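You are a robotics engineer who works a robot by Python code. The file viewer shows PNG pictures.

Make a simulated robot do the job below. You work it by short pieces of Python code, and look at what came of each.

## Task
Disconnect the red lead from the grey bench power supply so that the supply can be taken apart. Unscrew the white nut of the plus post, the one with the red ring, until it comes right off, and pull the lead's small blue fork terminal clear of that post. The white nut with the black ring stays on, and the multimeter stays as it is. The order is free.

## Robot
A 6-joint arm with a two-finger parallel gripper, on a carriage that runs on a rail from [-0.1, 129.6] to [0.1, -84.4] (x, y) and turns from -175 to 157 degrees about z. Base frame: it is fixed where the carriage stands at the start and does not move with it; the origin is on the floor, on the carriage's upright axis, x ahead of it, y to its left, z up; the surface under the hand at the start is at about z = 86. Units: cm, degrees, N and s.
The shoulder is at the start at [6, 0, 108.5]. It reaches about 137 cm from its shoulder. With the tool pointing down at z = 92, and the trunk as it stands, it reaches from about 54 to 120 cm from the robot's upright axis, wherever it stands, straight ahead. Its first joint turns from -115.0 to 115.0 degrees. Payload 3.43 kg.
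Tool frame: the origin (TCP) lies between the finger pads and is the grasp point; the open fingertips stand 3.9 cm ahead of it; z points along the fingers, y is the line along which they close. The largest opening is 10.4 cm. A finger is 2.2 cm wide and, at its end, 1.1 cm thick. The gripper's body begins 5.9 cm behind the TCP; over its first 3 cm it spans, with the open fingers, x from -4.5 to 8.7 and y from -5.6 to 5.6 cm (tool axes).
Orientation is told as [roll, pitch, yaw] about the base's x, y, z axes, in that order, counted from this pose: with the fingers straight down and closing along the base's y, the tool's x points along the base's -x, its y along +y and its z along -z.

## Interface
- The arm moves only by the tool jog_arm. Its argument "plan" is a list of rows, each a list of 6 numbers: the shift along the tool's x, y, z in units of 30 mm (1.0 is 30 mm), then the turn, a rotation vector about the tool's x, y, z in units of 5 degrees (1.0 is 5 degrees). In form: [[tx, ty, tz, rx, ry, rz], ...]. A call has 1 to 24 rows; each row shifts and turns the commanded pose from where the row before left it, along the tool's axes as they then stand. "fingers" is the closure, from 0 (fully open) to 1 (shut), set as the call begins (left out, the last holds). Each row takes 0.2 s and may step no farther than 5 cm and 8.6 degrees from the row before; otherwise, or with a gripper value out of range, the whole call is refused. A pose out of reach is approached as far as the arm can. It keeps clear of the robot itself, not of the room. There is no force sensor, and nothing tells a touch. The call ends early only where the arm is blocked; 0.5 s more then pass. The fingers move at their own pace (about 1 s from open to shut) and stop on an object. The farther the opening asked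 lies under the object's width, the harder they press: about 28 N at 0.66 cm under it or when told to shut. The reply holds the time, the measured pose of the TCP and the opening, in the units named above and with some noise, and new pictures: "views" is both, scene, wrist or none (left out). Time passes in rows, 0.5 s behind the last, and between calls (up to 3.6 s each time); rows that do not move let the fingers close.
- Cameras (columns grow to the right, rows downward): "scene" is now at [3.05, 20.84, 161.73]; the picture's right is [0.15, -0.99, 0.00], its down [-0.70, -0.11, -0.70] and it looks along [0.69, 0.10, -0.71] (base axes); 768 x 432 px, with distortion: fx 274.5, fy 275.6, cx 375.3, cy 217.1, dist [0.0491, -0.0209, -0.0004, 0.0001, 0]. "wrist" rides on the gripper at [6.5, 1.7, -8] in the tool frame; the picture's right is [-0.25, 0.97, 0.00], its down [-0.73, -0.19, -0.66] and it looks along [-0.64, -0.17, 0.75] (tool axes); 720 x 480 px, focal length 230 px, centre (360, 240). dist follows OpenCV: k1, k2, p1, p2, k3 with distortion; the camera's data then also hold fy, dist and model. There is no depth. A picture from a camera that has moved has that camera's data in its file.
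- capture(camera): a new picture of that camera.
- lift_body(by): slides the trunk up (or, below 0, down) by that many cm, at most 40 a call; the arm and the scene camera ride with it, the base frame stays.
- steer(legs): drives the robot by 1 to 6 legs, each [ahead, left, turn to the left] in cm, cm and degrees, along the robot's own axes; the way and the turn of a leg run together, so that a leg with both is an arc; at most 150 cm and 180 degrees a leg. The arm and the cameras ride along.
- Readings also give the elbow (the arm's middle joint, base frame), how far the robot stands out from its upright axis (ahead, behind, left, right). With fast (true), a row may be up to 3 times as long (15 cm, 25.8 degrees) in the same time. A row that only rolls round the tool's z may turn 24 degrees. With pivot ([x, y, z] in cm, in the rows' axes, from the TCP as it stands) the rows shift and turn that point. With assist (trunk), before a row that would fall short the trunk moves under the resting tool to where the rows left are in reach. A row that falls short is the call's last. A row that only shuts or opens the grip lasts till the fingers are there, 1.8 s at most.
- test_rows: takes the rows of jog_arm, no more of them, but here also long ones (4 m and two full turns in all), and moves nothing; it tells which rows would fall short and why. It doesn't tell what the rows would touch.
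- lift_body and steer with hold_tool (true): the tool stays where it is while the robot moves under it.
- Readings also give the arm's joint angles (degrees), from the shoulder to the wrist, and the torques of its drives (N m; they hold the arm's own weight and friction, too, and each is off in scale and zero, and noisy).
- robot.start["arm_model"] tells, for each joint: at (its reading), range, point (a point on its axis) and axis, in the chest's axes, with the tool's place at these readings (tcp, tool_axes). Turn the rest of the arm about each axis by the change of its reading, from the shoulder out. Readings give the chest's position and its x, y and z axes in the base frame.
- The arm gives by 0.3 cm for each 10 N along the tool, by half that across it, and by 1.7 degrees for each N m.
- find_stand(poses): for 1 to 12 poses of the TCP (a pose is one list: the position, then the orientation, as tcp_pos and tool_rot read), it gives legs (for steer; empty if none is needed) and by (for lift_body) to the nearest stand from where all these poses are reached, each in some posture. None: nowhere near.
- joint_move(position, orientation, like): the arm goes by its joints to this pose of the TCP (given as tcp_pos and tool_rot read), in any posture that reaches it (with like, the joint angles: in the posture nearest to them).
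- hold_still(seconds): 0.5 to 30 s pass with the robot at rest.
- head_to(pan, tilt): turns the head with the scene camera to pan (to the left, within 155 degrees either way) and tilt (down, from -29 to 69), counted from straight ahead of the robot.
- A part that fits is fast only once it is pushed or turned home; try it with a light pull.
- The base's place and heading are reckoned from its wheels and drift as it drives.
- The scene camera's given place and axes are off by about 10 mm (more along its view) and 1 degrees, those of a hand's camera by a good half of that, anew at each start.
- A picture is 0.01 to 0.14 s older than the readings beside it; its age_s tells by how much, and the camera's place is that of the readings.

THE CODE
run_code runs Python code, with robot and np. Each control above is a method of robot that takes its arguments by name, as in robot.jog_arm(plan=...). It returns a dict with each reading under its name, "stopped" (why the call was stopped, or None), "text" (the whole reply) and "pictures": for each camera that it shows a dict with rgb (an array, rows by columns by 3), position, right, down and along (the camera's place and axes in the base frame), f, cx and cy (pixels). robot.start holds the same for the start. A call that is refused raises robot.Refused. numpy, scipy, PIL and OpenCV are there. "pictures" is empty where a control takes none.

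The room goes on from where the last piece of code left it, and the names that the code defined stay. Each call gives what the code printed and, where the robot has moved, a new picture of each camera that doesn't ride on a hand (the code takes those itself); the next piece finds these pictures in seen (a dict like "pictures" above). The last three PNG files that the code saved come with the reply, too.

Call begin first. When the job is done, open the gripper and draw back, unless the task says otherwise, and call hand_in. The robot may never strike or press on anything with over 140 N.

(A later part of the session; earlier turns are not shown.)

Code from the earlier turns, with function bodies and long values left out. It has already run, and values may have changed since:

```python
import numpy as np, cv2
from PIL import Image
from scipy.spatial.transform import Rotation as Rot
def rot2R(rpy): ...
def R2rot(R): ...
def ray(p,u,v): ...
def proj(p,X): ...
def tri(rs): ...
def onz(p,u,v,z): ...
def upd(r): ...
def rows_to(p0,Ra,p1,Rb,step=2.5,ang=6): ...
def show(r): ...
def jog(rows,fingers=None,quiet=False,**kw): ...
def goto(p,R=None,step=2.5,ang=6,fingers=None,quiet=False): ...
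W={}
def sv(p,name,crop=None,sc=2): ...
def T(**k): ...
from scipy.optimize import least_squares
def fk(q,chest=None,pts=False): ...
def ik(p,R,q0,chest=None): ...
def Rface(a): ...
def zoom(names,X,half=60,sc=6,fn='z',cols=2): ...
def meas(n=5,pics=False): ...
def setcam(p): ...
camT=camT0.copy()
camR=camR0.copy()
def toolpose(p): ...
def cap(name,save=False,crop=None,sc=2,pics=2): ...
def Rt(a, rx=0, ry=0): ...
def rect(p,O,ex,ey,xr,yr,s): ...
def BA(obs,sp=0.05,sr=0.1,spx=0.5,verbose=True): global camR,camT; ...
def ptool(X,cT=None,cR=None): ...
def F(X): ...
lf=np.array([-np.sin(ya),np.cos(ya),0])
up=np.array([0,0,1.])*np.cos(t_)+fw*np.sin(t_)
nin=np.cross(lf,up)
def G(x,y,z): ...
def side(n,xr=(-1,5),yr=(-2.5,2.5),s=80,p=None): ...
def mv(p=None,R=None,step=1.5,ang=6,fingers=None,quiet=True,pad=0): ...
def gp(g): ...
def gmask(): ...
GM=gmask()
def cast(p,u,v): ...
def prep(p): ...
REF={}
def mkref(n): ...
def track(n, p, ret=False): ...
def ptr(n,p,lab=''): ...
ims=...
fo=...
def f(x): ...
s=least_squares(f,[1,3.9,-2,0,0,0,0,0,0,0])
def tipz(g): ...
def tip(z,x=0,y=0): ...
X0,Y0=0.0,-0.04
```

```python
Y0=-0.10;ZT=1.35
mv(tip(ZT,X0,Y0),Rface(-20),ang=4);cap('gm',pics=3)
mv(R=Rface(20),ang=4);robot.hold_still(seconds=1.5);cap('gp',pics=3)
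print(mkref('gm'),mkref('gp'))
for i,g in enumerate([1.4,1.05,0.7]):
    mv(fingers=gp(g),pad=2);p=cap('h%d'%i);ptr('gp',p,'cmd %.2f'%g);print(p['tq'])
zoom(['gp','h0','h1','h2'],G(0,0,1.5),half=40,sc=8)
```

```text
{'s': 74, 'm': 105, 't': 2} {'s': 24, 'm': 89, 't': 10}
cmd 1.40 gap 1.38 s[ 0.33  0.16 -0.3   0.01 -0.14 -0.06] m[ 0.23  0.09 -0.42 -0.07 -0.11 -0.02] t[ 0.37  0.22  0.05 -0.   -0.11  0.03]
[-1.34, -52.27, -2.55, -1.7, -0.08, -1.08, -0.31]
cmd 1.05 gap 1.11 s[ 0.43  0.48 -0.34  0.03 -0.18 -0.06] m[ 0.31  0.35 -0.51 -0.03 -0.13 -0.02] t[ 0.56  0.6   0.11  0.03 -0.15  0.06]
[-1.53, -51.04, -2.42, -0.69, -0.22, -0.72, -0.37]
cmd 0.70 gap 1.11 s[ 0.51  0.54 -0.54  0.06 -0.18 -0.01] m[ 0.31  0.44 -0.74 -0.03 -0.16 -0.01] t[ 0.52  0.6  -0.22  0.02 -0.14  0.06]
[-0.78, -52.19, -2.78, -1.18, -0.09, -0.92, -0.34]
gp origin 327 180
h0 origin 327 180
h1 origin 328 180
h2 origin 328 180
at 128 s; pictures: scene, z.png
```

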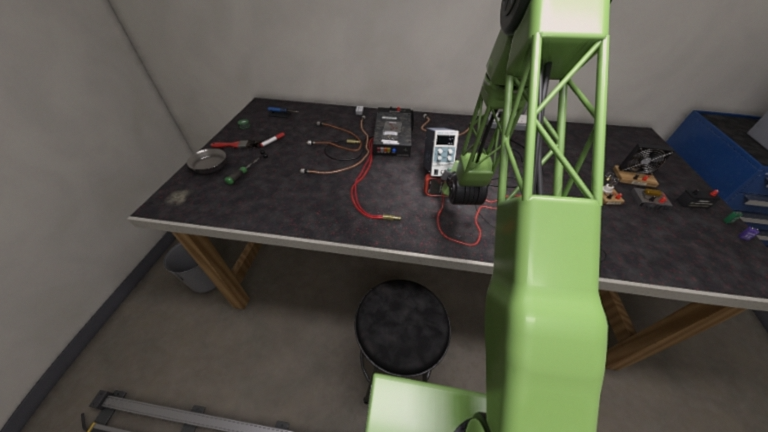

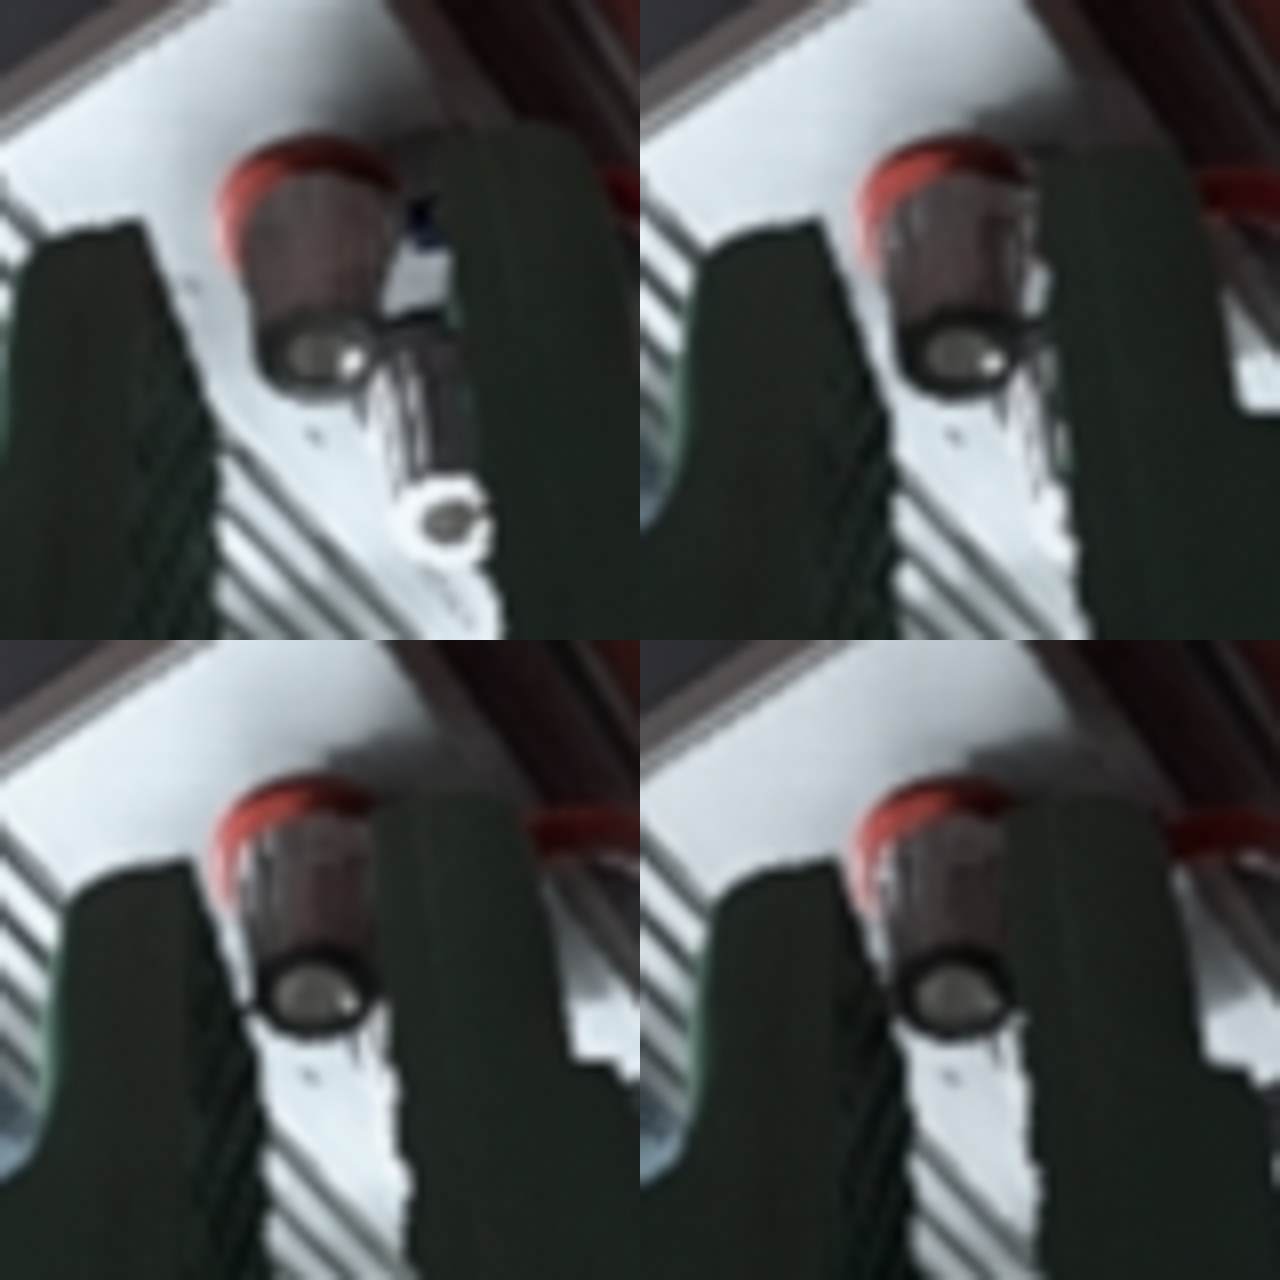

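```python
_setcam=setcam
def setcam(p):
    p['position']=p['tcp']+p['R']@camT;M=p['R']@camR;p['right'],p['down'],p['along']=M.T;p['cx']=359.5;p['cy']=239.5
for n in['gm','gp','g0']: setcam(W[n]);mkref(n)
Y0=-0.07
mv(tip(ZT,X0,Y0),fingers=gp(0.4),pad=1);p=cap('h0');ptr('gp',p,'grip');print(p['tq'])
for i,a in enumerate([18,16,14]):
    mv(R=Rface(a),ang=1);p=cap('h%d'%(i+1));ptr('gp',p,'a %d'%a);print(p['tq'],p['q'])
zoom(['h0','h1','h2','h3'],G(0,0,1.5),half=40,sc=8)
```

```text
grip gap 1.11 s[ 0.17  0.37 -0.35  0.07 -0.04  0.07] m[ 0.08  0.35 -0.34  0.02 -0.05  0.03] t[ 0.04  0.27 -0.21  0.08 -0.03  0.05]
[-0.9, -52.29, -2.34, -1.49, -0.1, -1.04, -0.34]
a 18 gap 1.11 s[ 0.1   0.38 -0.57  0.25 -0.15  2.  ] m[-0.1  -0.12 -0.13  0.37 -0.23  1.95] t[ 2.2  -2.31 -5.88  0.06  0.43 -0.3 ]
[-1.42, -51.51, -2.4, 0.14, -0.07, -0.74, -0.38] [-2.8, 45.2, 0.0, 131.0, -4.3, -60.4, -71.5]
a 16 gap 1.11 s[-0.14  0.41 -0.9   0.31 -0.23  3.8 ] m[-0.33 -0.53 -0.16  0.49 -0.45  3.78] t[-4.06 -2.24 -2.19  0.07 -0.58  0.15]
[-2.14, -52.05, -2.79, -1.41, -0.23, -1.1, -0.3] [-2.8, 45.2, 0.0, 130.9, -4.1, -60.3, -73.5]
a 14 gap 1.11 s[ 2.65 -0.01  5.07  0.85 -0.51  2.86] m[ 2.48 -0.1  -3.62 -0.87  1.11 -1.32] t[-2.24 -8.47 -6.37 -0.59  0.83 -1.27]
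[-0.44, -52.09, -2.56, -1.63, -0.17, -0.94, -0.33] [-2.8, 45.2, 0.0, 130.9, -4.4, -60.3, -75.5]
h0 origin 327 179
h1 origin 326 180
h2 origin 324 180
h3 origin 326 180
at 135 s; pictures: scene, z.png
```

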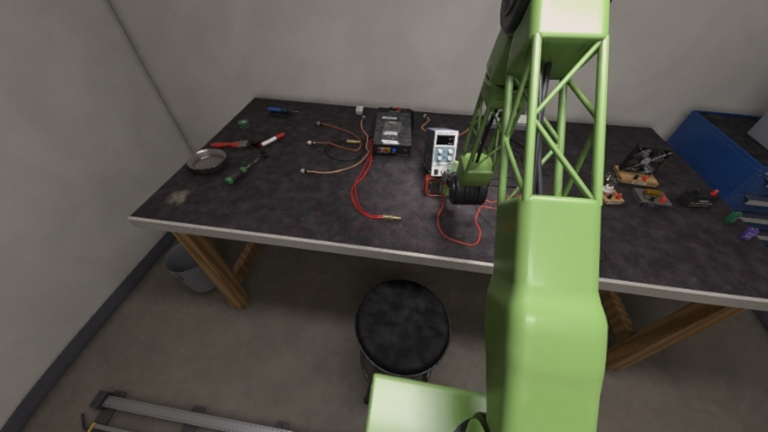

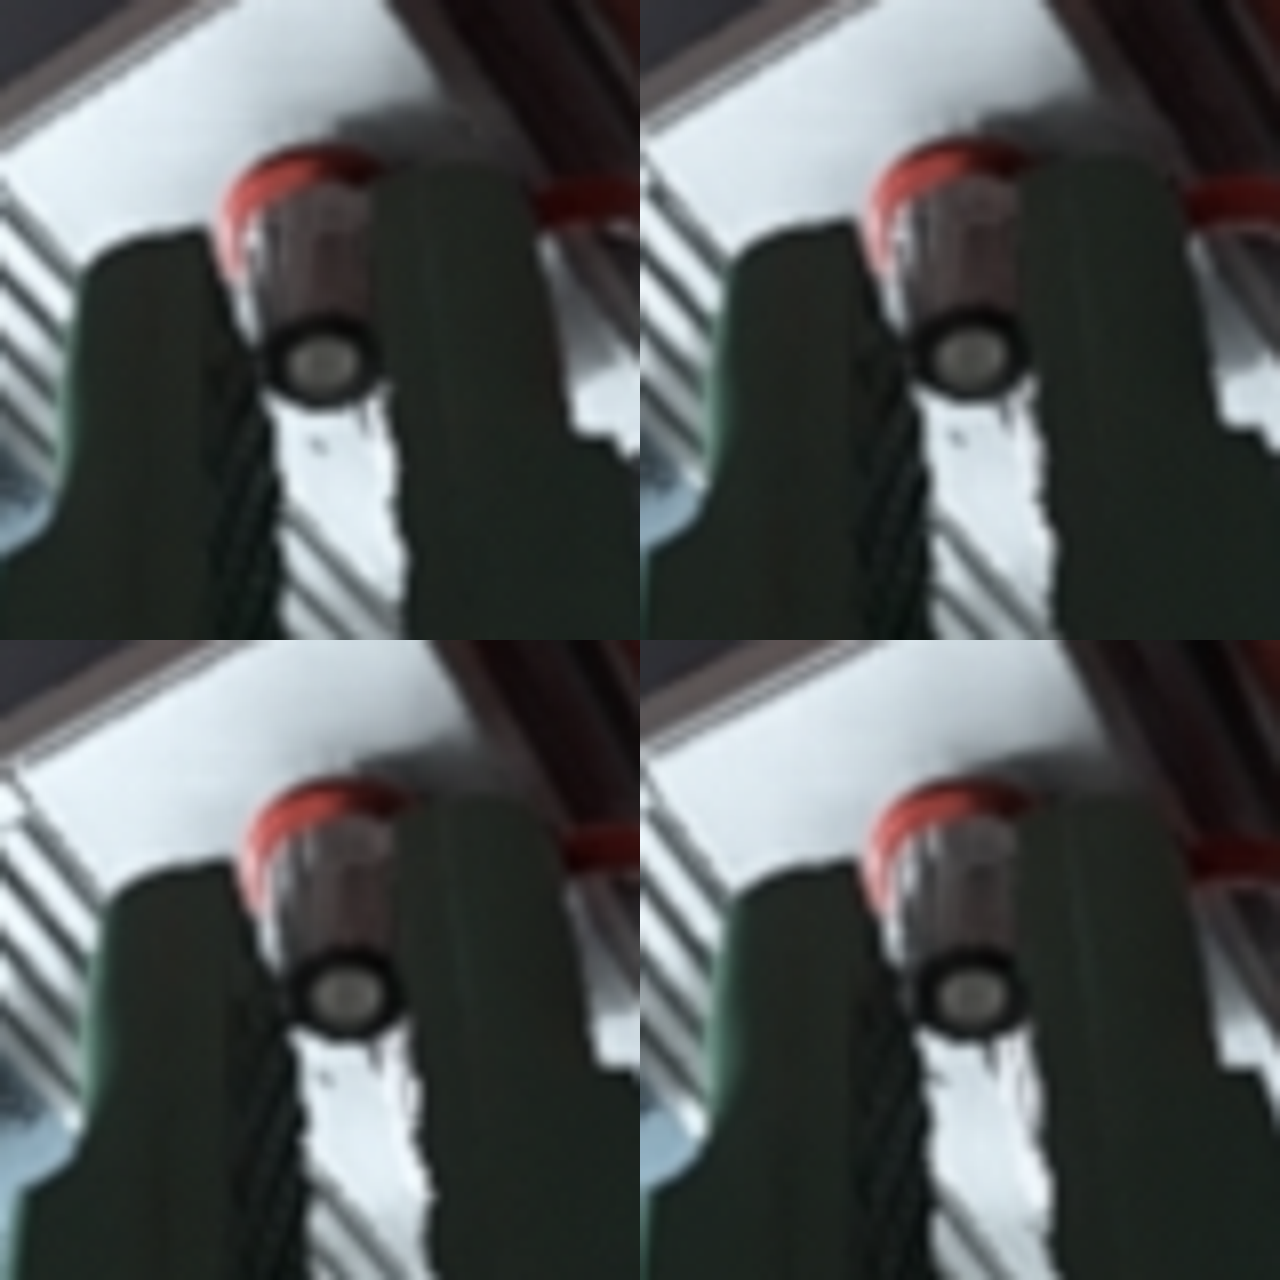

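```python
for i,a in enumerate([5,-8,-20]):
    mv(R=Rface(a),ang=3);p=cap('h%d'%i);print(p['tq'],p['gap'])
ptr('gm',p,'end')
zoom(['h0','h1','h2','gm'],G(0,0,1.5),half=40,sc=8)
```

```text
[-0.58, -52.33, -2.6, -1.85, -0.17, -0.91, -0.17] 1.05
[-1.15, -52.1, -2.39, -1.46, -0.19, -0.94, -0.38] 1.0
[-1.12, -51.94, -2.52, -1.39, -0.06, -1.05, -0.33] 1.0
end gap 1.0 s[ 0.26  0.78 -0.42 -0.22 -0.14  0.26] m[ 0.37  0.59 -0.29 -0.16 -0.54 -0.2 ] t[nan nan nan nan nan nan]
h0 origin 326 179
h1 origin 325 180
h2 origin 325 179
gm origin 325 178
at 141 s; pictures: scene, z.png
```

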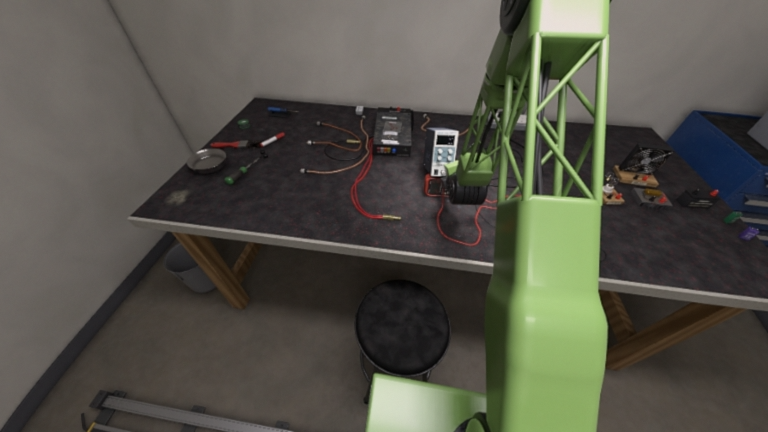

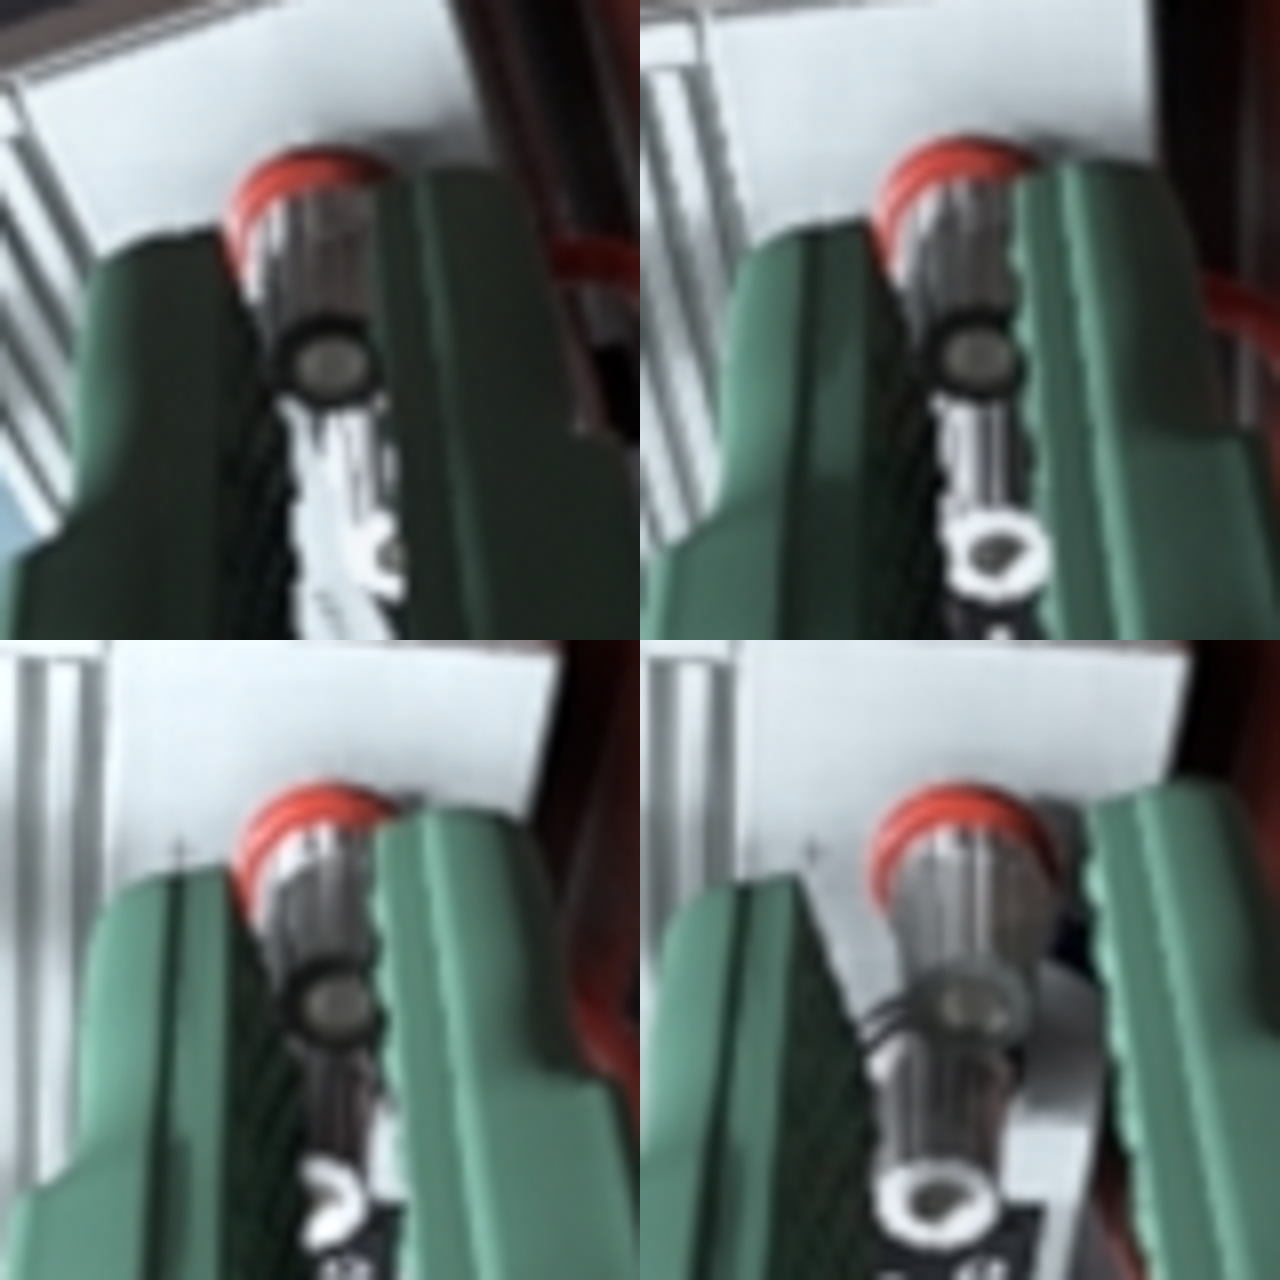

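```python
mv(tip(ZT+.15,X0,Y0),step=.08);p=cap('h0');ptr('gm',p,'pull');print(p['tq'])
mv(tip(ZT,X0,Y0),step=.08);p=cap('h1');ptr('gm',p,'back');print(p['tq'])
mv(fingers=gp(1.7),pad=2);p=cap('h2');ptr('gm',p,'open');print(p['tq'])
mv(R=Rface(20),ang=8);p=cap('h3');ptr('gp',p,'ret')
zoom(['h2','gm','h3','gp'],G(0,0,1.5),half=40,sc=8)
```

```text
pull gap 1.0 s[ 0.27  0.78 -0.38 -0.26 -0.12  0.24] m[ 0.39  0.58 -0.19 -0.43 -0.71 -0.35] t[nan nan nan nan nan nan]
[-0.57, -53.68, -2.65, 0.13, -0.14, -1.1, -0.34]
back gap 1.0 s[ 0.22  0.77 -0.41 -0.17 -0.17  0.22] m[ 0.41  0.61 -0.24 -0.43 -0.73 -0.36] t[nan nan nan nan nan nan]
[-1.08, -52.43, -2.61, -1.59, -0.12, -1.07, -0.35]
open gap 1.68 s[ 0.25  0.74 -0.39 -0.18 -0.16  0.23] m[ 0.41  0.59 -0.26 -0.44 -0.74 -0.36] t[nan nan nan nan nan nan]
[-1.16, -52.32, -2.65, -1.59, -0.12, -1.08, -0.36]
ret gap 1.68 s[ 0.11  1.36 -0.07 -0.12  0.2   0.1 ] m[ 0.14  1.02  0.25 -0.4  -0.46 -0.41] t[ 0.01  1.03  0.56 -0.09  0.13  0.14]
h2 origin 325 179
gm origin 325 178
h3 origin 327 177
gp origin 327 179
at 149 s; pictures: scene, z.png
```

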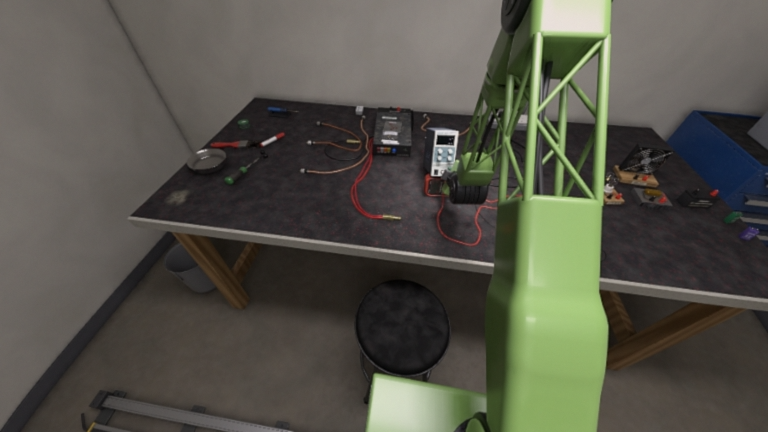

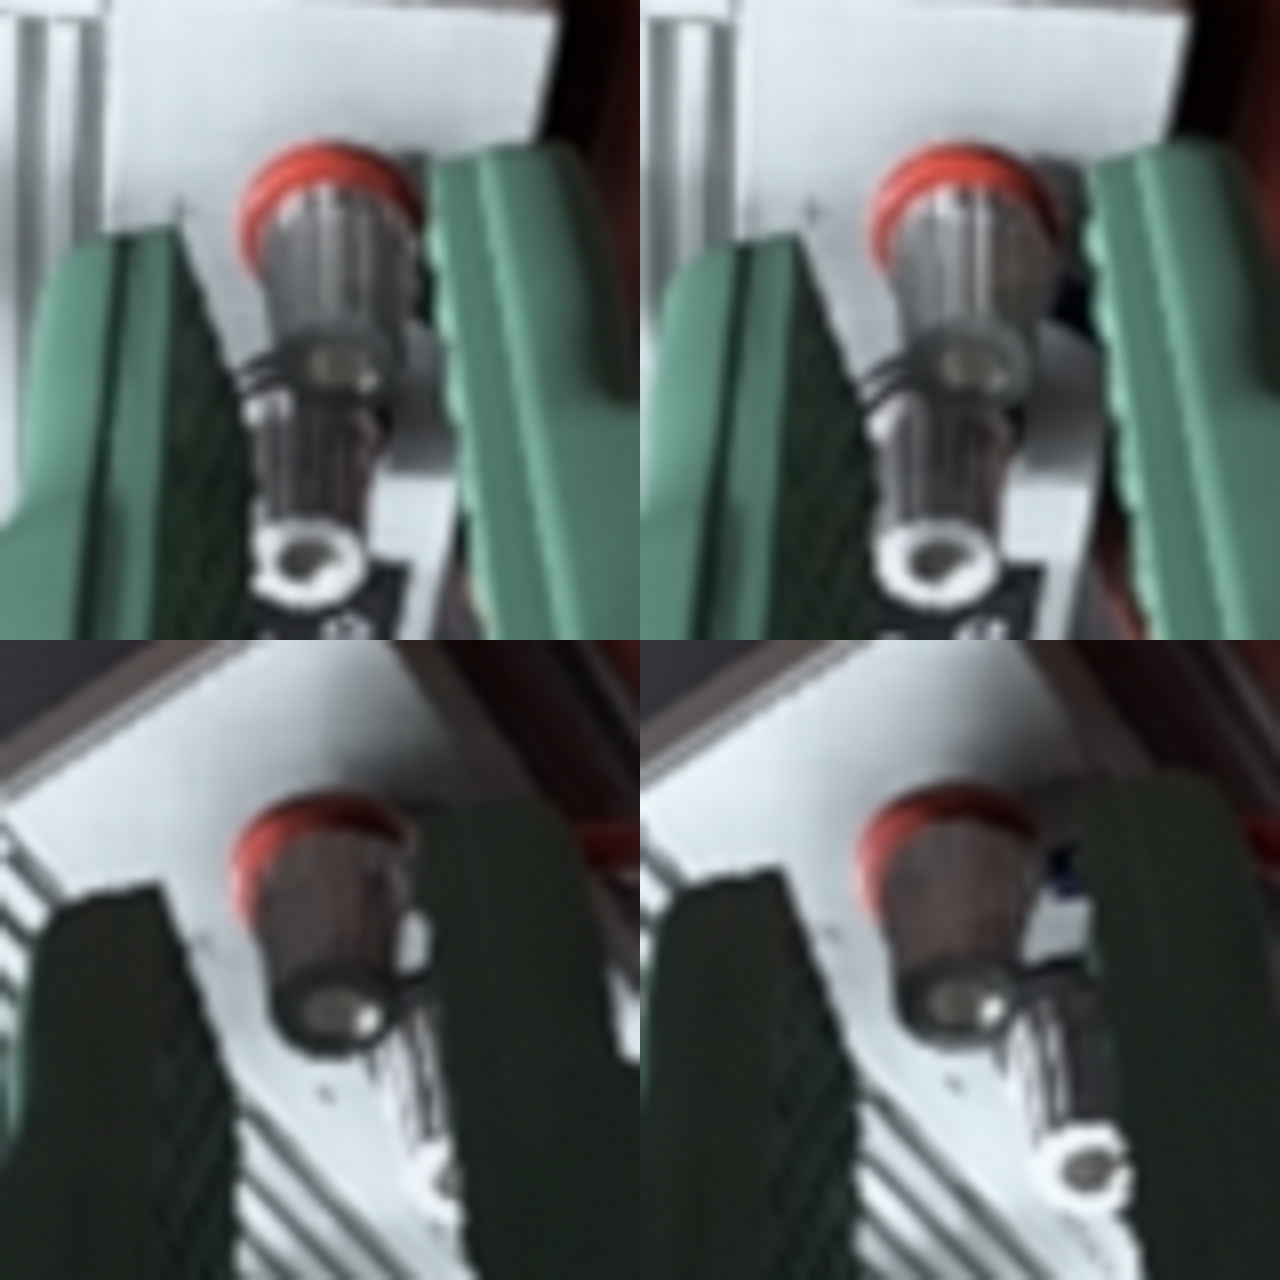

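```python
# meter face: triangulate a few marks, and view it
for n in ['b1','e3','e7','e10']: print(n,W[n]['position'])
ims=[Image.fromarray((255*(W[n]['rgb']/255.)**.7).astype(np.uint8)) for n in['e3','e7','e2','e8']]
out=Image.new('RGB',(1440,960))
for i,im in enumerate(ims): out.paste(im,(720*(i%2),480*(i//2)))
out.save('z.png')
ims=[rect(W[n],np.array([85.5,0,86.]),np.array([0,-1.,0]),np.array([0,0,-1.]),(-16,8),(-12,3),30)[0] for n in ['e2','e4','e8','gm']]
Image.fromarray(np.vstack([np.hstack(ims[:2]),np.hstack(ims[2:])])).save('z2.png')
```

```text
b1 [ 72.81   -5.421 108.694]
e3 [ 74.153  15.217 109.199]
e7 [ 76.855  -8.648 105.9  ]
e10 [ 76.592  -2.059 113.502]
at 149 s; pictures: z.png, z2.png
```

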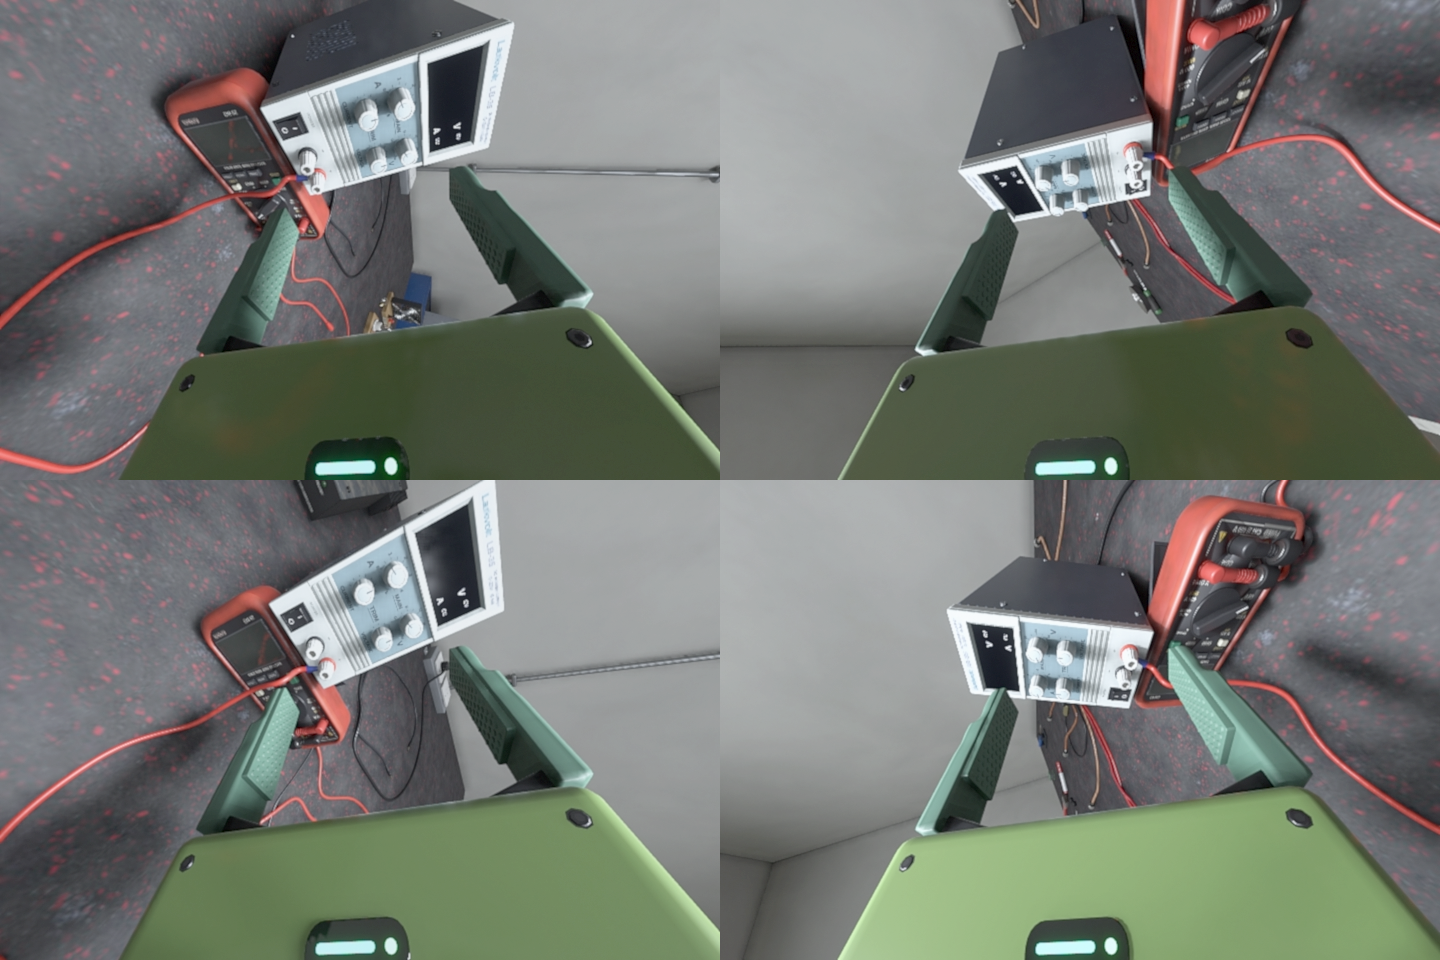

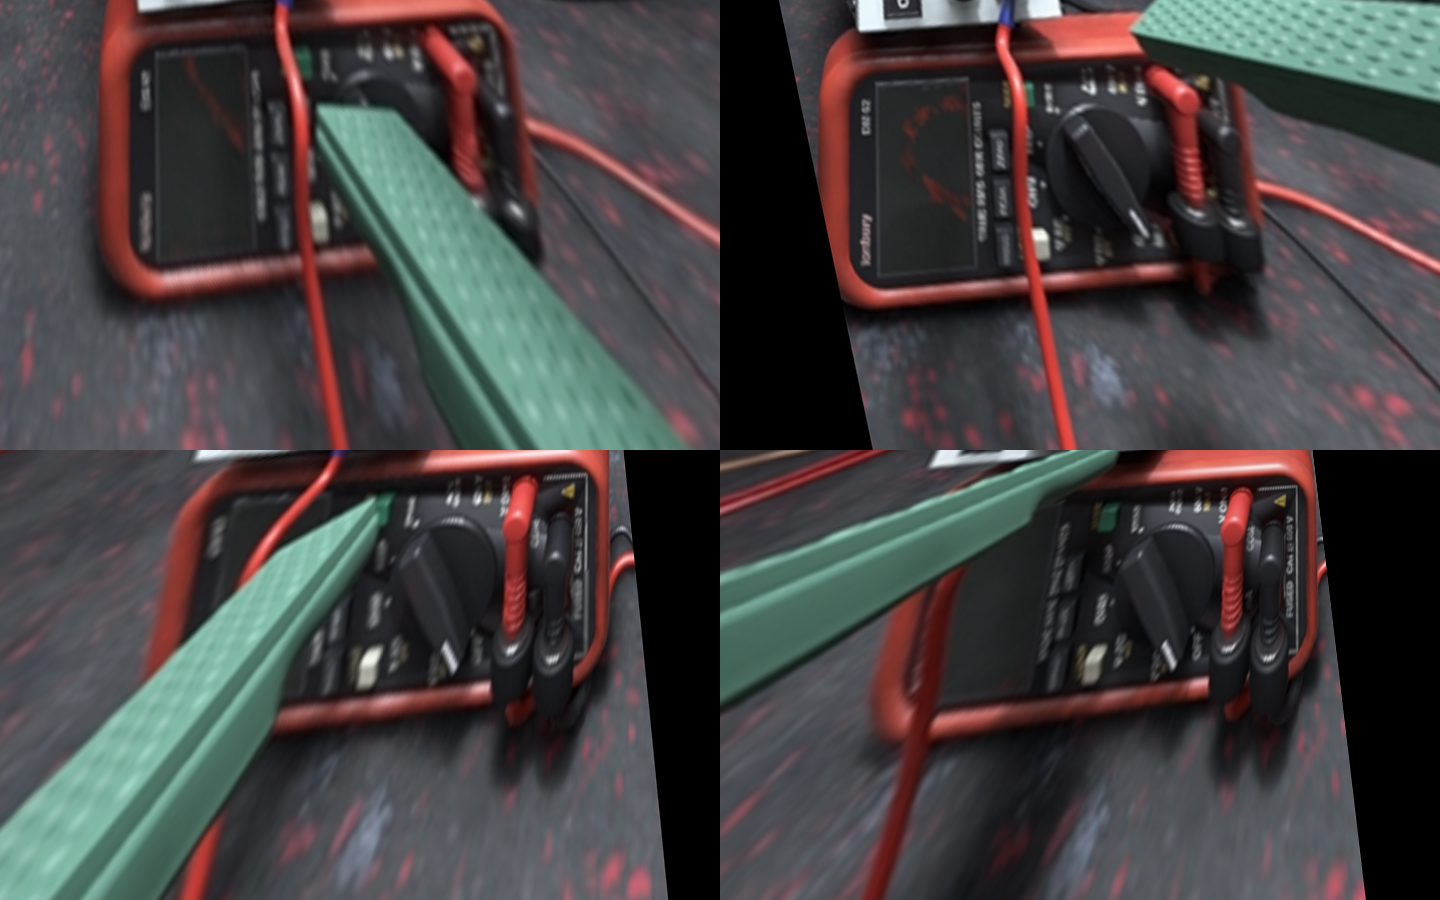

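```python
def tq_(l): 
    rs=[]
    for n,(x,y) in l:
        X=np.array([85.5,16-x/30,98-y/30]);o=W[n]['position'];rs.append((o,(X-o)/np.linalg.norm(X-o)))
    return tri(rs)
gb=tq_([('e2',(303,63)),('e4',(309,95)),('e8',(385,58)),('gm',(388,67))]);wb=tq_([('e2',(320,222)),('e4',(321,243)),('e8',(367,218)),('gm',(374,214))]);yt=tq_([('e2',(478,43)),('e4',(487,83)),('e8',(569,42)),('gm',(561,50))])
print(gb,wb,yt)
mn=np.cross(wb[0]-gb[0],yt[0]-gb[0]);mn/=np.linalg.norm(mn);print(mn)
MO=gb[0]
def cast(p,u,v):
    o,d=ray(p,u,v);of=F(o);df=F(o+d)-of
    X=o+d*((MO-o)@mn)/(d@mn);lat=(X-MO)@lf
    if (X-o)@d>0 and 86.8<X[2]<94.2 and -11<lat<6.5: return 'm',X
    if (X-o)@d>0 and 85<X[2]<95.6 and -14<lat<9: return None,None
    lo=np.array([-6.05,-1.55,-22]);hi=np.array([1.95,14.3,0.0])
    t1=(lo-of)/df;t2=(hi-of)/df;tn=np.minimum(t1,t2).max();tf=np.maximum(t1,t2).min()
    if tn<tf and tn>0:
        X=o+d*tn;f=F(X)
        if np.hypot(f[0],f[1])<1.6 or (f[1]<0.8 and f[0]<0.9 and f[2]>-.1): return None,None
        return 's',X
    if d[2]<0:
        X=o+d*(86.1-o[2])/d[2]
        if 58<X[0]<84 or (X[0]<120 and X[1]<-9): return 't',X
    return None,None
def mkref(n):
    p=W[n];g=prep(p);rgb=p['rgb'].astype(int)
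    red=(rgb[...,0]-rgb[...,1]>45).astype(np.uint8);nl,lab,st,_=cv2.connectedComponentsWithStats(red)
    big=np.isin(lab,[i for i in range(1,nl) if st[i,4]>250]).astype(np.uint8)
    m=1-cv2.dilate(GM,np.ones((15,15)));m[:10]=0;m[:,-10:]=0
    bigd=cv2.dilate(big,np.ones((15,15)))
    pts=cv2.goodFeaturesToTrack(g,1500,0.002,7,mask=m,blockSize=5)[:,0];out=[]
    for u,v in pts:
        k,X=cast(p,u,v)
        if k and not(k!='s' and bigd[int(v),int(u)]) and sum(o[0]==k for o in out)<(150 if k!='s' else 45): out.append((k,u,v,X))
    REF[n]=(g,out);return {k:sum(o[0]==k for o in out) for k in 'smt'}
ims=[]
for n in['gp','gm']:
    print(mkref(n));im=W[n]['rgb'].copy()
    for k,u,v,X in REF[n][1]: cv2.circle(im,(int(u),int(v)),2,{'s':(0,255,0),'m':(255,255,0),'t':(0,255,255)}[k],-1)
    ims.append(im)
Image.fromarray(np.hstack(ims)).save('z.png')
ptr('gm',W['h0'],'pull');ptr('gm',W['h2'],'open');ptr('gp',W['h3'],'ret');
```

```text
(array([87.693,  5.022, 93.225]), [0.06, 0.09, 0.1, 0.09]) (array([86.763,  4.82 , 88.501]), [0.02, 0.02, 0.01, 0.01]) (array([88.35 , -2.389, 93.201]), [0.05, 0.06, 0.03, 0.05])
[-0.977 -0.087  0.196]
{'s': 31, 'm': 98, 't': 150}
{'s': 45, 'm': 84, 't': 119}
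pull gap 1.0 s[ 0.33  0.78 -0.32 -0.29 -0.11  0.26] m[-0.21  0.86 -0.41 -0.63 -0.94 -0.2 ] t[ 0.15  0.48 -0.18 -0.15 -0.15  0.25]
open gap 1.68 s[ 0.29  0.74 -0.37 -0.19 -0.15  0.24] m[-0.24  0.88 -0.53 -0.67 -1.   -0.2 ] t[ 0.13  0.44 -0.22 -0.14 -0.17  0.26]
ret gap 1.68 s[ 0.2   1.29  0.13 -0.19  0.16  0.13] m[-0.39  1.42 -0.01 -0.68 -0.74 -0.31] t[ 0.05  1.05  0.44 -0.15  0.13  0.15]
at 149 s; pictures: z.png
```

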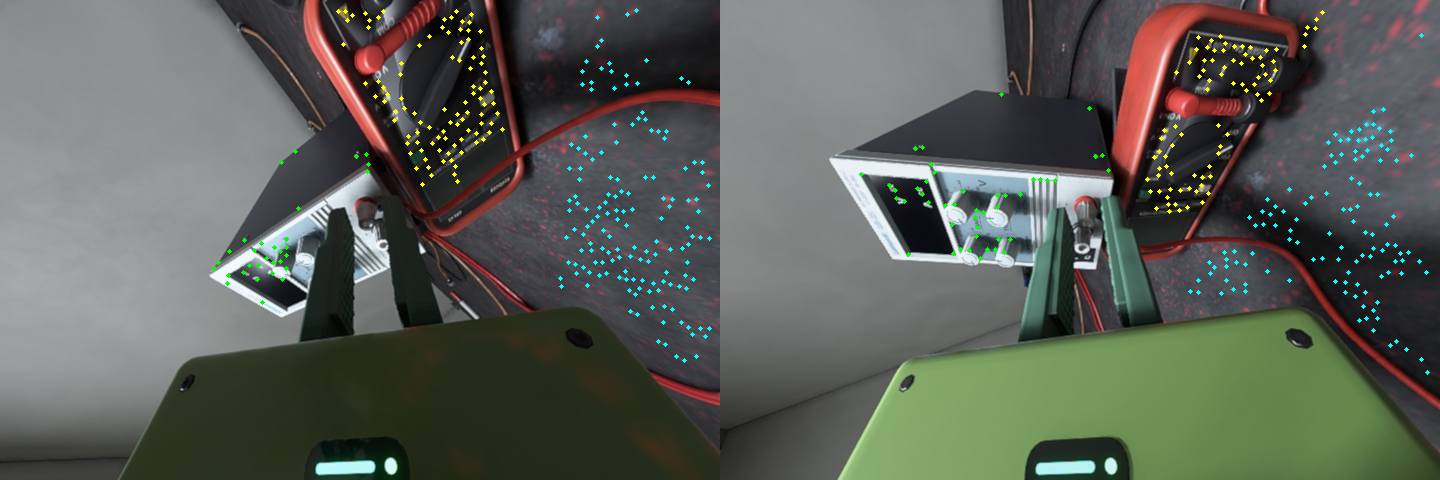

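```python
def rel(r):
    # displacement of supply and meter against the bench (mm, deg; face axes)
    return r['t']-r['s'],r['t']-r['m']
def ptr(n,p,lab=''):
    r=track(n,p);a,b=rel(r);f=lambda v:' '.join('%5.2f'%x for x in v)
    print('%-8s g%.2f | hand/sup %s | sup %s | met %s'%(lab,p['gap'],f(r['s']),f(a[:3]),f(b)));return r
def ck(n,lab=''):
    p=cap('x');r=ptr(n,p,lab);return r
ck('gp','now')
for i in range(2):
    mv(R=Rface(-20),ang=8);ck('gm','m')
    mv(R=Rface(20),ang=8);ck('gp','p')
for dy in(-.05,-.1,-.15,-.1,-.05,0):
    mv(tip(ZT,X0,Y0+dy));ck('gp','dy %.2f'%dy)
```

```text
now      g1.68 | hand/sup  0.21  1.27  0.11 -0.18  0.17  0.16 | sup -0.15 -0.25  0.31 | met  0.44 -0.38  0.43  0.53  0.89  0.45
m        g1.68 | hand/sup -0.23  0.79 -0.43 -0.28 -0.34  0.16 | sup -0.10 -0.32  0.22 | met  0.36 -0.48  0.40  0.55  0.83  0.48
p        g1.68 | hand/sup  0.35  0.27 -0.05 -0.30 -0.34 -0.03 | sup -0.20 -0.27  0.42 | met  0.42 -0.46  0.55  0.60  0.89  0.45
m        g1.68 | hand/sup  0.19  1.49 -0.60 -0.22  0.01  0.36 | sup -0.13 -0.33  0.35 | met  0.41 -0.47  0.48  0.59  0.90  0.47
p        g1.68 | hand/sup  0.06  0.40 -0.08 -0.32  0.13  0.15 | sup -0.09 -0.32  0.39 | met  0.45 -0.45  0.49  0.56  0.93  0.47
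dy -0.05 g1.68 | hand/sup  0.08  0.39 -0.07 -0.31  0.14  0.17 | sup -0.10 -0.31  0.36 | met  0.47 -0.46  0.51  0.57  0.94  0.46
dy -0.10 g1.68 | hand/sup  0.09 -0.49 -0.46 -0.33  0.13  0.18 | sup -0.12 -0.34  0.32 | met  0.46 -0.47  0.46  0.56  0.93  0.47
dy -0.15 g1.68 | hand/sup  0.09 -0.49 -0.49 -0.32  0.13  0.19 | sup -0.12 -0.34  0.36 | met  0.48 -0.46  0.51  0.57  0.93  0.47
dy -0.10 g1.68 | hand/sup  0.12 -0.51 -0.49 -0.32  0.12  0.20 | sup -0.14 -0.31  0.35 | met  0.48 -0.44  0.48  0.55  0.93  0.47
dy -0.05 g1.68 | hand/sup  0.09  0.34 -0.12 -0.28  0.14  0.17 | sup -0.11 -0.30  0.45 | met  0.46 -0.45  0.52  0.57  0.91  0.47
dy 0.00  g1.68 | hand/sup  0.10  0.35 -0.08 -0.30  0.14  0.20 | sup -0.14 -0.29  0.40 | met  0.45 -0.43  0.51  0.57  0.90  0.47
at 168 s; pictures: scene
```

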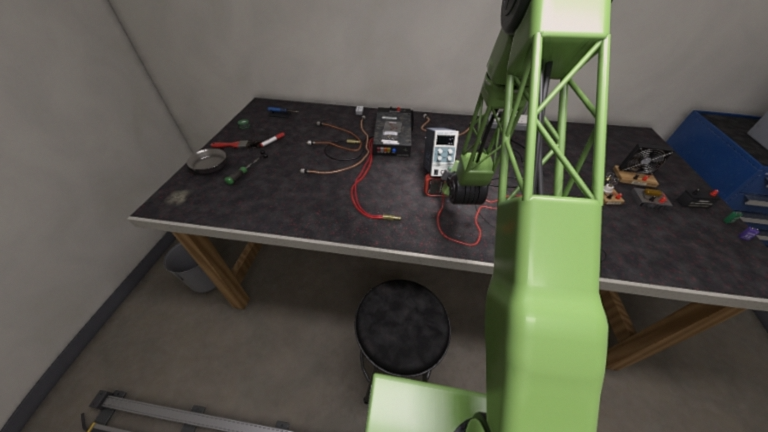

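```python
def ck(n,lab='',pics=1):
    p=cap('x',pics=pics);r=ptr(n,p,lab);return r
for ang in (2,20):
  for i in range(3):
    mv(R=Rface(-20),ang=ang);ck('gm','m %d'%ang)
    mv(R=Rface(20),ang=ang);ck('gp','p %d'%ang)
    print(W['x']['q'])
```

```text
m 2      g1.68 | hand/sup  0.09  0.93 -0.36 -0.31 -0.11  0.24 | sup -0.19 -0.33  0.33 | met  0.31 -0.52  0.54  0.59  0.87  0.54
p 2      g1.68 | hand/sup -0.05  0.28 -0.02 -0.07 -0.18  0.05 | sup -0.19 -0.32  0.40 | met  0.44 -0.54  0.65  0.60  0.99  0.52
[-2.9, 45.2, 0.0, 131.0, -4.1, -60.2, -69.5]
m 2      g1.68 | hand/sup -0.33  1.34 -0.03 -0.16  0.01  0.36 | sup -0.19 -0.35  0.34 | met  0.28 -0.41  0.19  0.23  0.75  0.55
p 2      g1.68 | hand/sup -0.15  0.73 -0.14 -0.22 -0.22  0.07 | sup -0.26 -0.35  0.44 | met  0.48 -0.59  0.84  0.68  1.03  0.52
[-2.9, 45.1, 0.0, 130.9, -4.0, -59.9, -69.5]
m 2      g1.68 | hand/sup  0.09  0.89 -0.22 -0.35  0.10  0.31 | sup -0.29 -0.42  0.27 | met  0.36 -0.64  0.62  0.58  0.96  0.58
p 2      g1.68 | hand/sup  0.35  0.82 -0.00 -0.39 -0.22  0.28 | sup -0.30 -0.32  0.30 | met  0.49 -0.56  0.81  0.62  1.02  0.52
[-2.9, 45.0, 0.0, 130.9, -4.0, -59.7, -69.8]
m 20     g1.68 | hand/sup -0.16  0.73 -0.40 -0.45 -0.29  0.28 | sup -0.34 -0.40  0.10 | met  0.37 -0.72  0.87  0.72  1.03  0.59
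p 20     g1.68 | hand/sup -0.01  0.52 -0.34 -0.13 -0.16  0.05 | sup -0.24 -0.44  0.34 | met  0.43 -0.68  0.83  0.67  1.03  0.55
[-2.9, 45.1, 0.0, 130.9, -4.2, -60.1, -69.5]
m 20     g1.68 | hand/sup  0.17  0.98 -0.45 -0.37 -0.03  0.33 | sup -0.23 -0.44  0.28 | met  0.45 -0.73  0.86  0.72  1.08  0.57
p 20     g1.68 | hand/sup -0.05  0.44 -0.27 -0.20 -0.06  0.03 | sup -0.27 -0.40  0.28 | met  0.48 -0.70  0.94  0.72  1.04  0.54
[-2.8, 45.1, 0.0, 130.9, -4.2, -60.0, -69.5]
m 20     g1.68 | hand/sup  0.09  0.73 -0.55 -0.23 -0.12  0.30 | sup -0.29 -0.45  0.09 | met  0.40 -0.75  0.69  0.62  1.08  0.60
p 20     g1.68 | hand/sup  0.32  0.49 -0.25 -0.15 -0.04  0.07 | sup -0.29 -0.41  0.29 | met  0.46 -0.69  0.88  0.68  1.06  0.56
[-2.8, 45.2, 0.0, 130.9, -4.3, -60.1, -69.5]
at 205 s; pictures: scene
```

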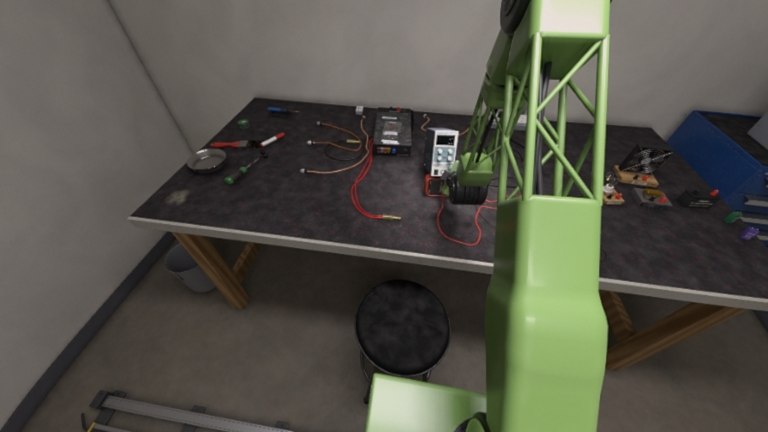

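```python
ck('gp','t0',2)
robot.hold_still(seconds=20)
ck('gp','t20',2)
zoom(['x','gp'],G(0,0,1.5),half=60,sc=6)
```

```text
t0       g1.68 | hand/sup  0.34  0.47 -0.21 -0.13 -0.04  0.13 | sup -0.31 -0.36  0.30 | met  0.49 -0.69  0.90  0.70  1.07  0.56
t20      g1.68 | hand/sup  0.31  0.50 -0.25 -0.12 -0.04  0.12 | sup -0.30 -0.40  0.32 | met  0.47 -0.71  0.89  0.71  1.09  0.56
x origin 305 159
gp origin 307 159
at 227 s; pictures: scene, z.png
```

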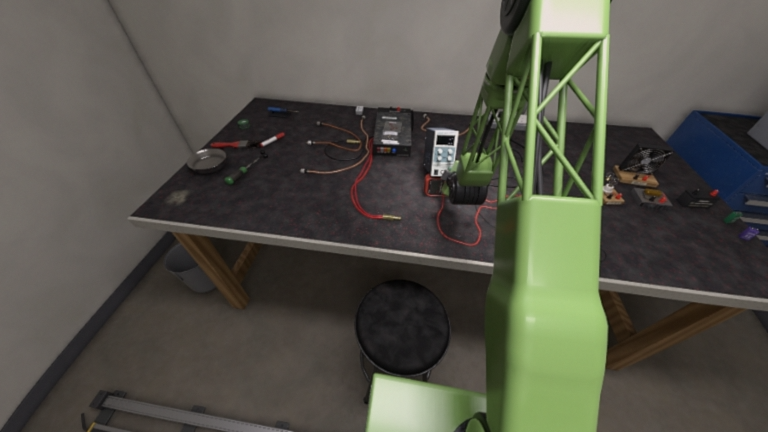

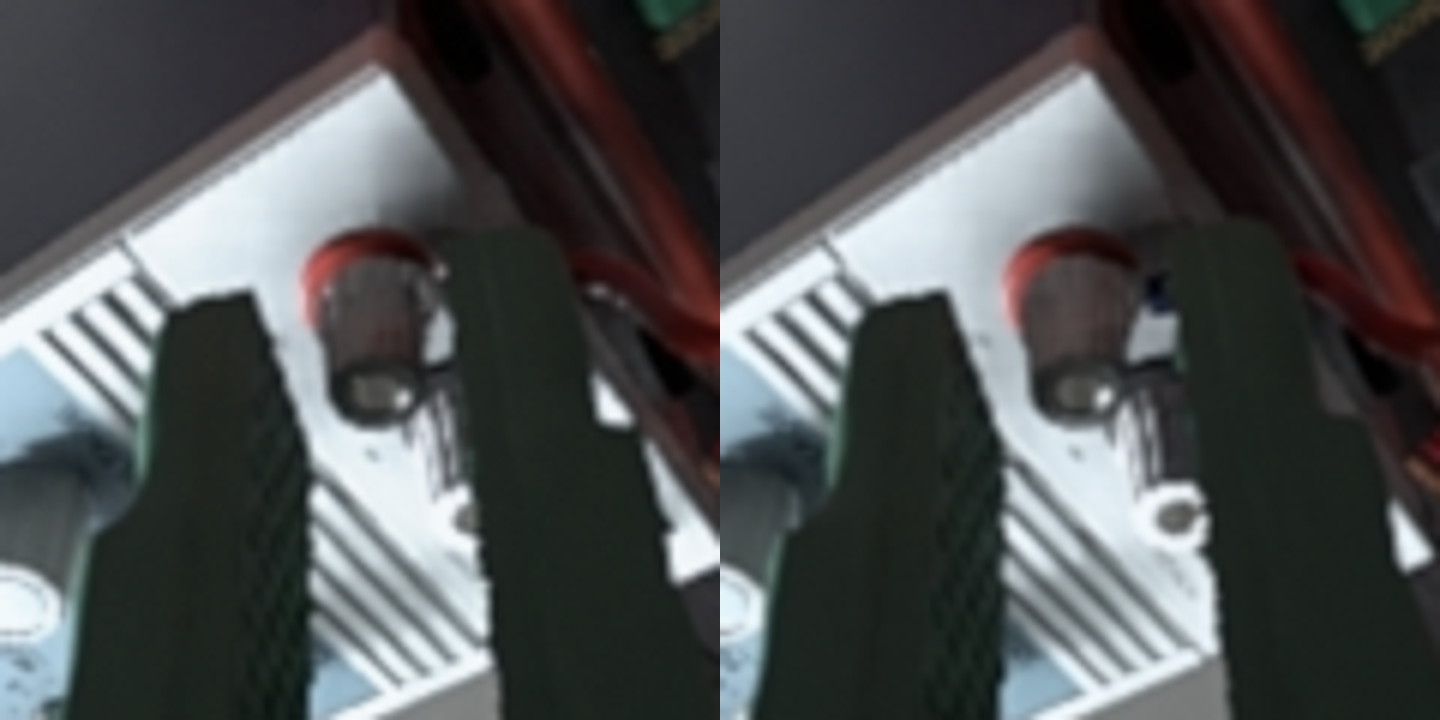

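```python
def hole(p,guess=(367,225)):
    # centre of the nut's top (metal disc in a darker rim), by a ring template
    g=np.log(p['rgb'].astype(np.float32).mean(2)+15);s=4
    u0,v0=int(guess[0])-16,int(guess[1])-16
    im=cv2.resize(np.minimum(g[v0:v0+33,u0:u0+33],np.log(130)),None,fx=s,fy=s,interpolation=cv2.INTER_CUBIC).astype(np.float32)
    yy,xx=(np.mgrid[-26:27,-30:31])/s;rr=np.hypot(xx/7.8,yy/6.2)
    k=np.where(rr<.52,1.,0)/np.sum(rr<.52)-np.where((rr>.66)&(rr<.92),1.,0)/np.sum((rr>.66)&(rr<.92))
    m=cv2.filter2D(im,-1,k.astype(np.float32))[40:-40,40:-40];j,i=np.unravel_index(m.argmax(),m.shape)
    return np.array([u0+(i+40+.5)/s-.5,v0+(j+40+.5)/s-.5]),float(m.max())
def nutpos(n,p,r):
    # nut top in the supply's frame: sideways offset (mm) and height (cm)
    uv,sc=hole(p);x=r['s'];A=np.c_[-lf,up,-nin];piv=G(0,0,1.5);q=W[n]
    o,d=ray(q,*uv);Rr=Rot.from_rotvec(np.radians(A@x[3:]));o=Rr.apply(o-piv)+piv+A@x[:3]/10;d=Rr.apply(d)
    o=F(o);d=d@A;t=-(o[:2]@d[:2])/(d[:2]@d[:2]);X=o+d*t;e=np.array([-d[1],d[0]])/np.hypot(*d[:2])
    return round(float(X[:2]@e*10),2),round(float(X[2]),3),uv,round(sc,2)
turned=40;NS=1
def stroke(g=0.95,a0=20,a1=-20):
    global turned,NS
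    NS+=1
    mv(fingers=gp(g));
    mv(R=Rface(a1),ang=5);turned+=a0-a1
    p=cap('s%dg'%NS,pics=1);r=ptr('gm',p,'%d grip'%NS);print('    nut',nutpos('gm',p,r))
    mv(fingers=gp(1.35));p=cap('s%do'%NS,pics=1);r=ptr('gm',p,'%d ease'%NS);print('    nut',nutpos('gm',p,r),turned)
def back(a0=20):
    mv(fingers=gp(1.7));mv(R=Rface(a0),ang=10);p=cap('s%db'%NS,pics=1);r=ptr('gp',p,'%d back'%NS);print('    nut',nutpos('gp',p,r));return r
for n in('gp','gm'):print(n,nutpos(n,W[n],track(n,W[n])))
stroke();back();stroke()
zoom(['s2g','s2o','s3g','s3o'],G(0,0,1.5),half=40,sc=8)
```

```text
gp (0.64, 1.878, array([368.125, 223.125]), 0.29)
gm (4.83, 1.768, array([373.375, 219.875]), 0.23)
2 grip   g1.12 | hand/sup  0.47  0.76 -0.36 -0.17  0.18  0.13 | sup -0.41 -0.43  0.24 | met  0.38 -0.77  0.93  0.73  1.05  0.62
    nut (0.07, 1.998, array([366.625, 224.125]), 0.59)
2 ease   g1.32 | hand/sup  0.47  0.72 -0.39 -0.15  0.13  0.12 | sup -0.37 -0.43  0.16 | met  0.41 -0.79  0.84  0.70  1.06  0.61
    nut (-3.42, 2.579, array([360.625, 230.625]), 0.44) 80
2 back   g1.70 | hand/sup  0.11  0.80 -0.04 -0.12  0.05  0.02 | sup -0.26 -0.36  0.36 | met  0.53 -0.72  0.97  0.69  1.16  0.57
    nut (0.31, 1.92, array([368.875, 223.125]), 0.34)
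3 grip   g1.00 | hand/sup -0.07  0.64 -0.19 -0.30  0.09  0.30 | sup -0.17 -0.45  0.21 | met  0.39 -0.73  0.87  0.65  1.06  0.63
    nut (-0.03, 2.039, array([366.375, 223.625]), 0.54)
3 ease   g1.36 | hand/sup -0.08  0.61 -0.21 -0.28  0.08  0.29 | sup -0.13 -0.46  0.17 | met  0.42 -0.77  0.82  0.64  1.09  0.62
    nut (-3.37, 2.554, array([360.625, 229.375]), 0.46) 120
s2g origin 325 178
s2o origin 325 178
s3g origin 323 179
s3o origin 323 179
at 238 s; pictures: scene, z.png
```

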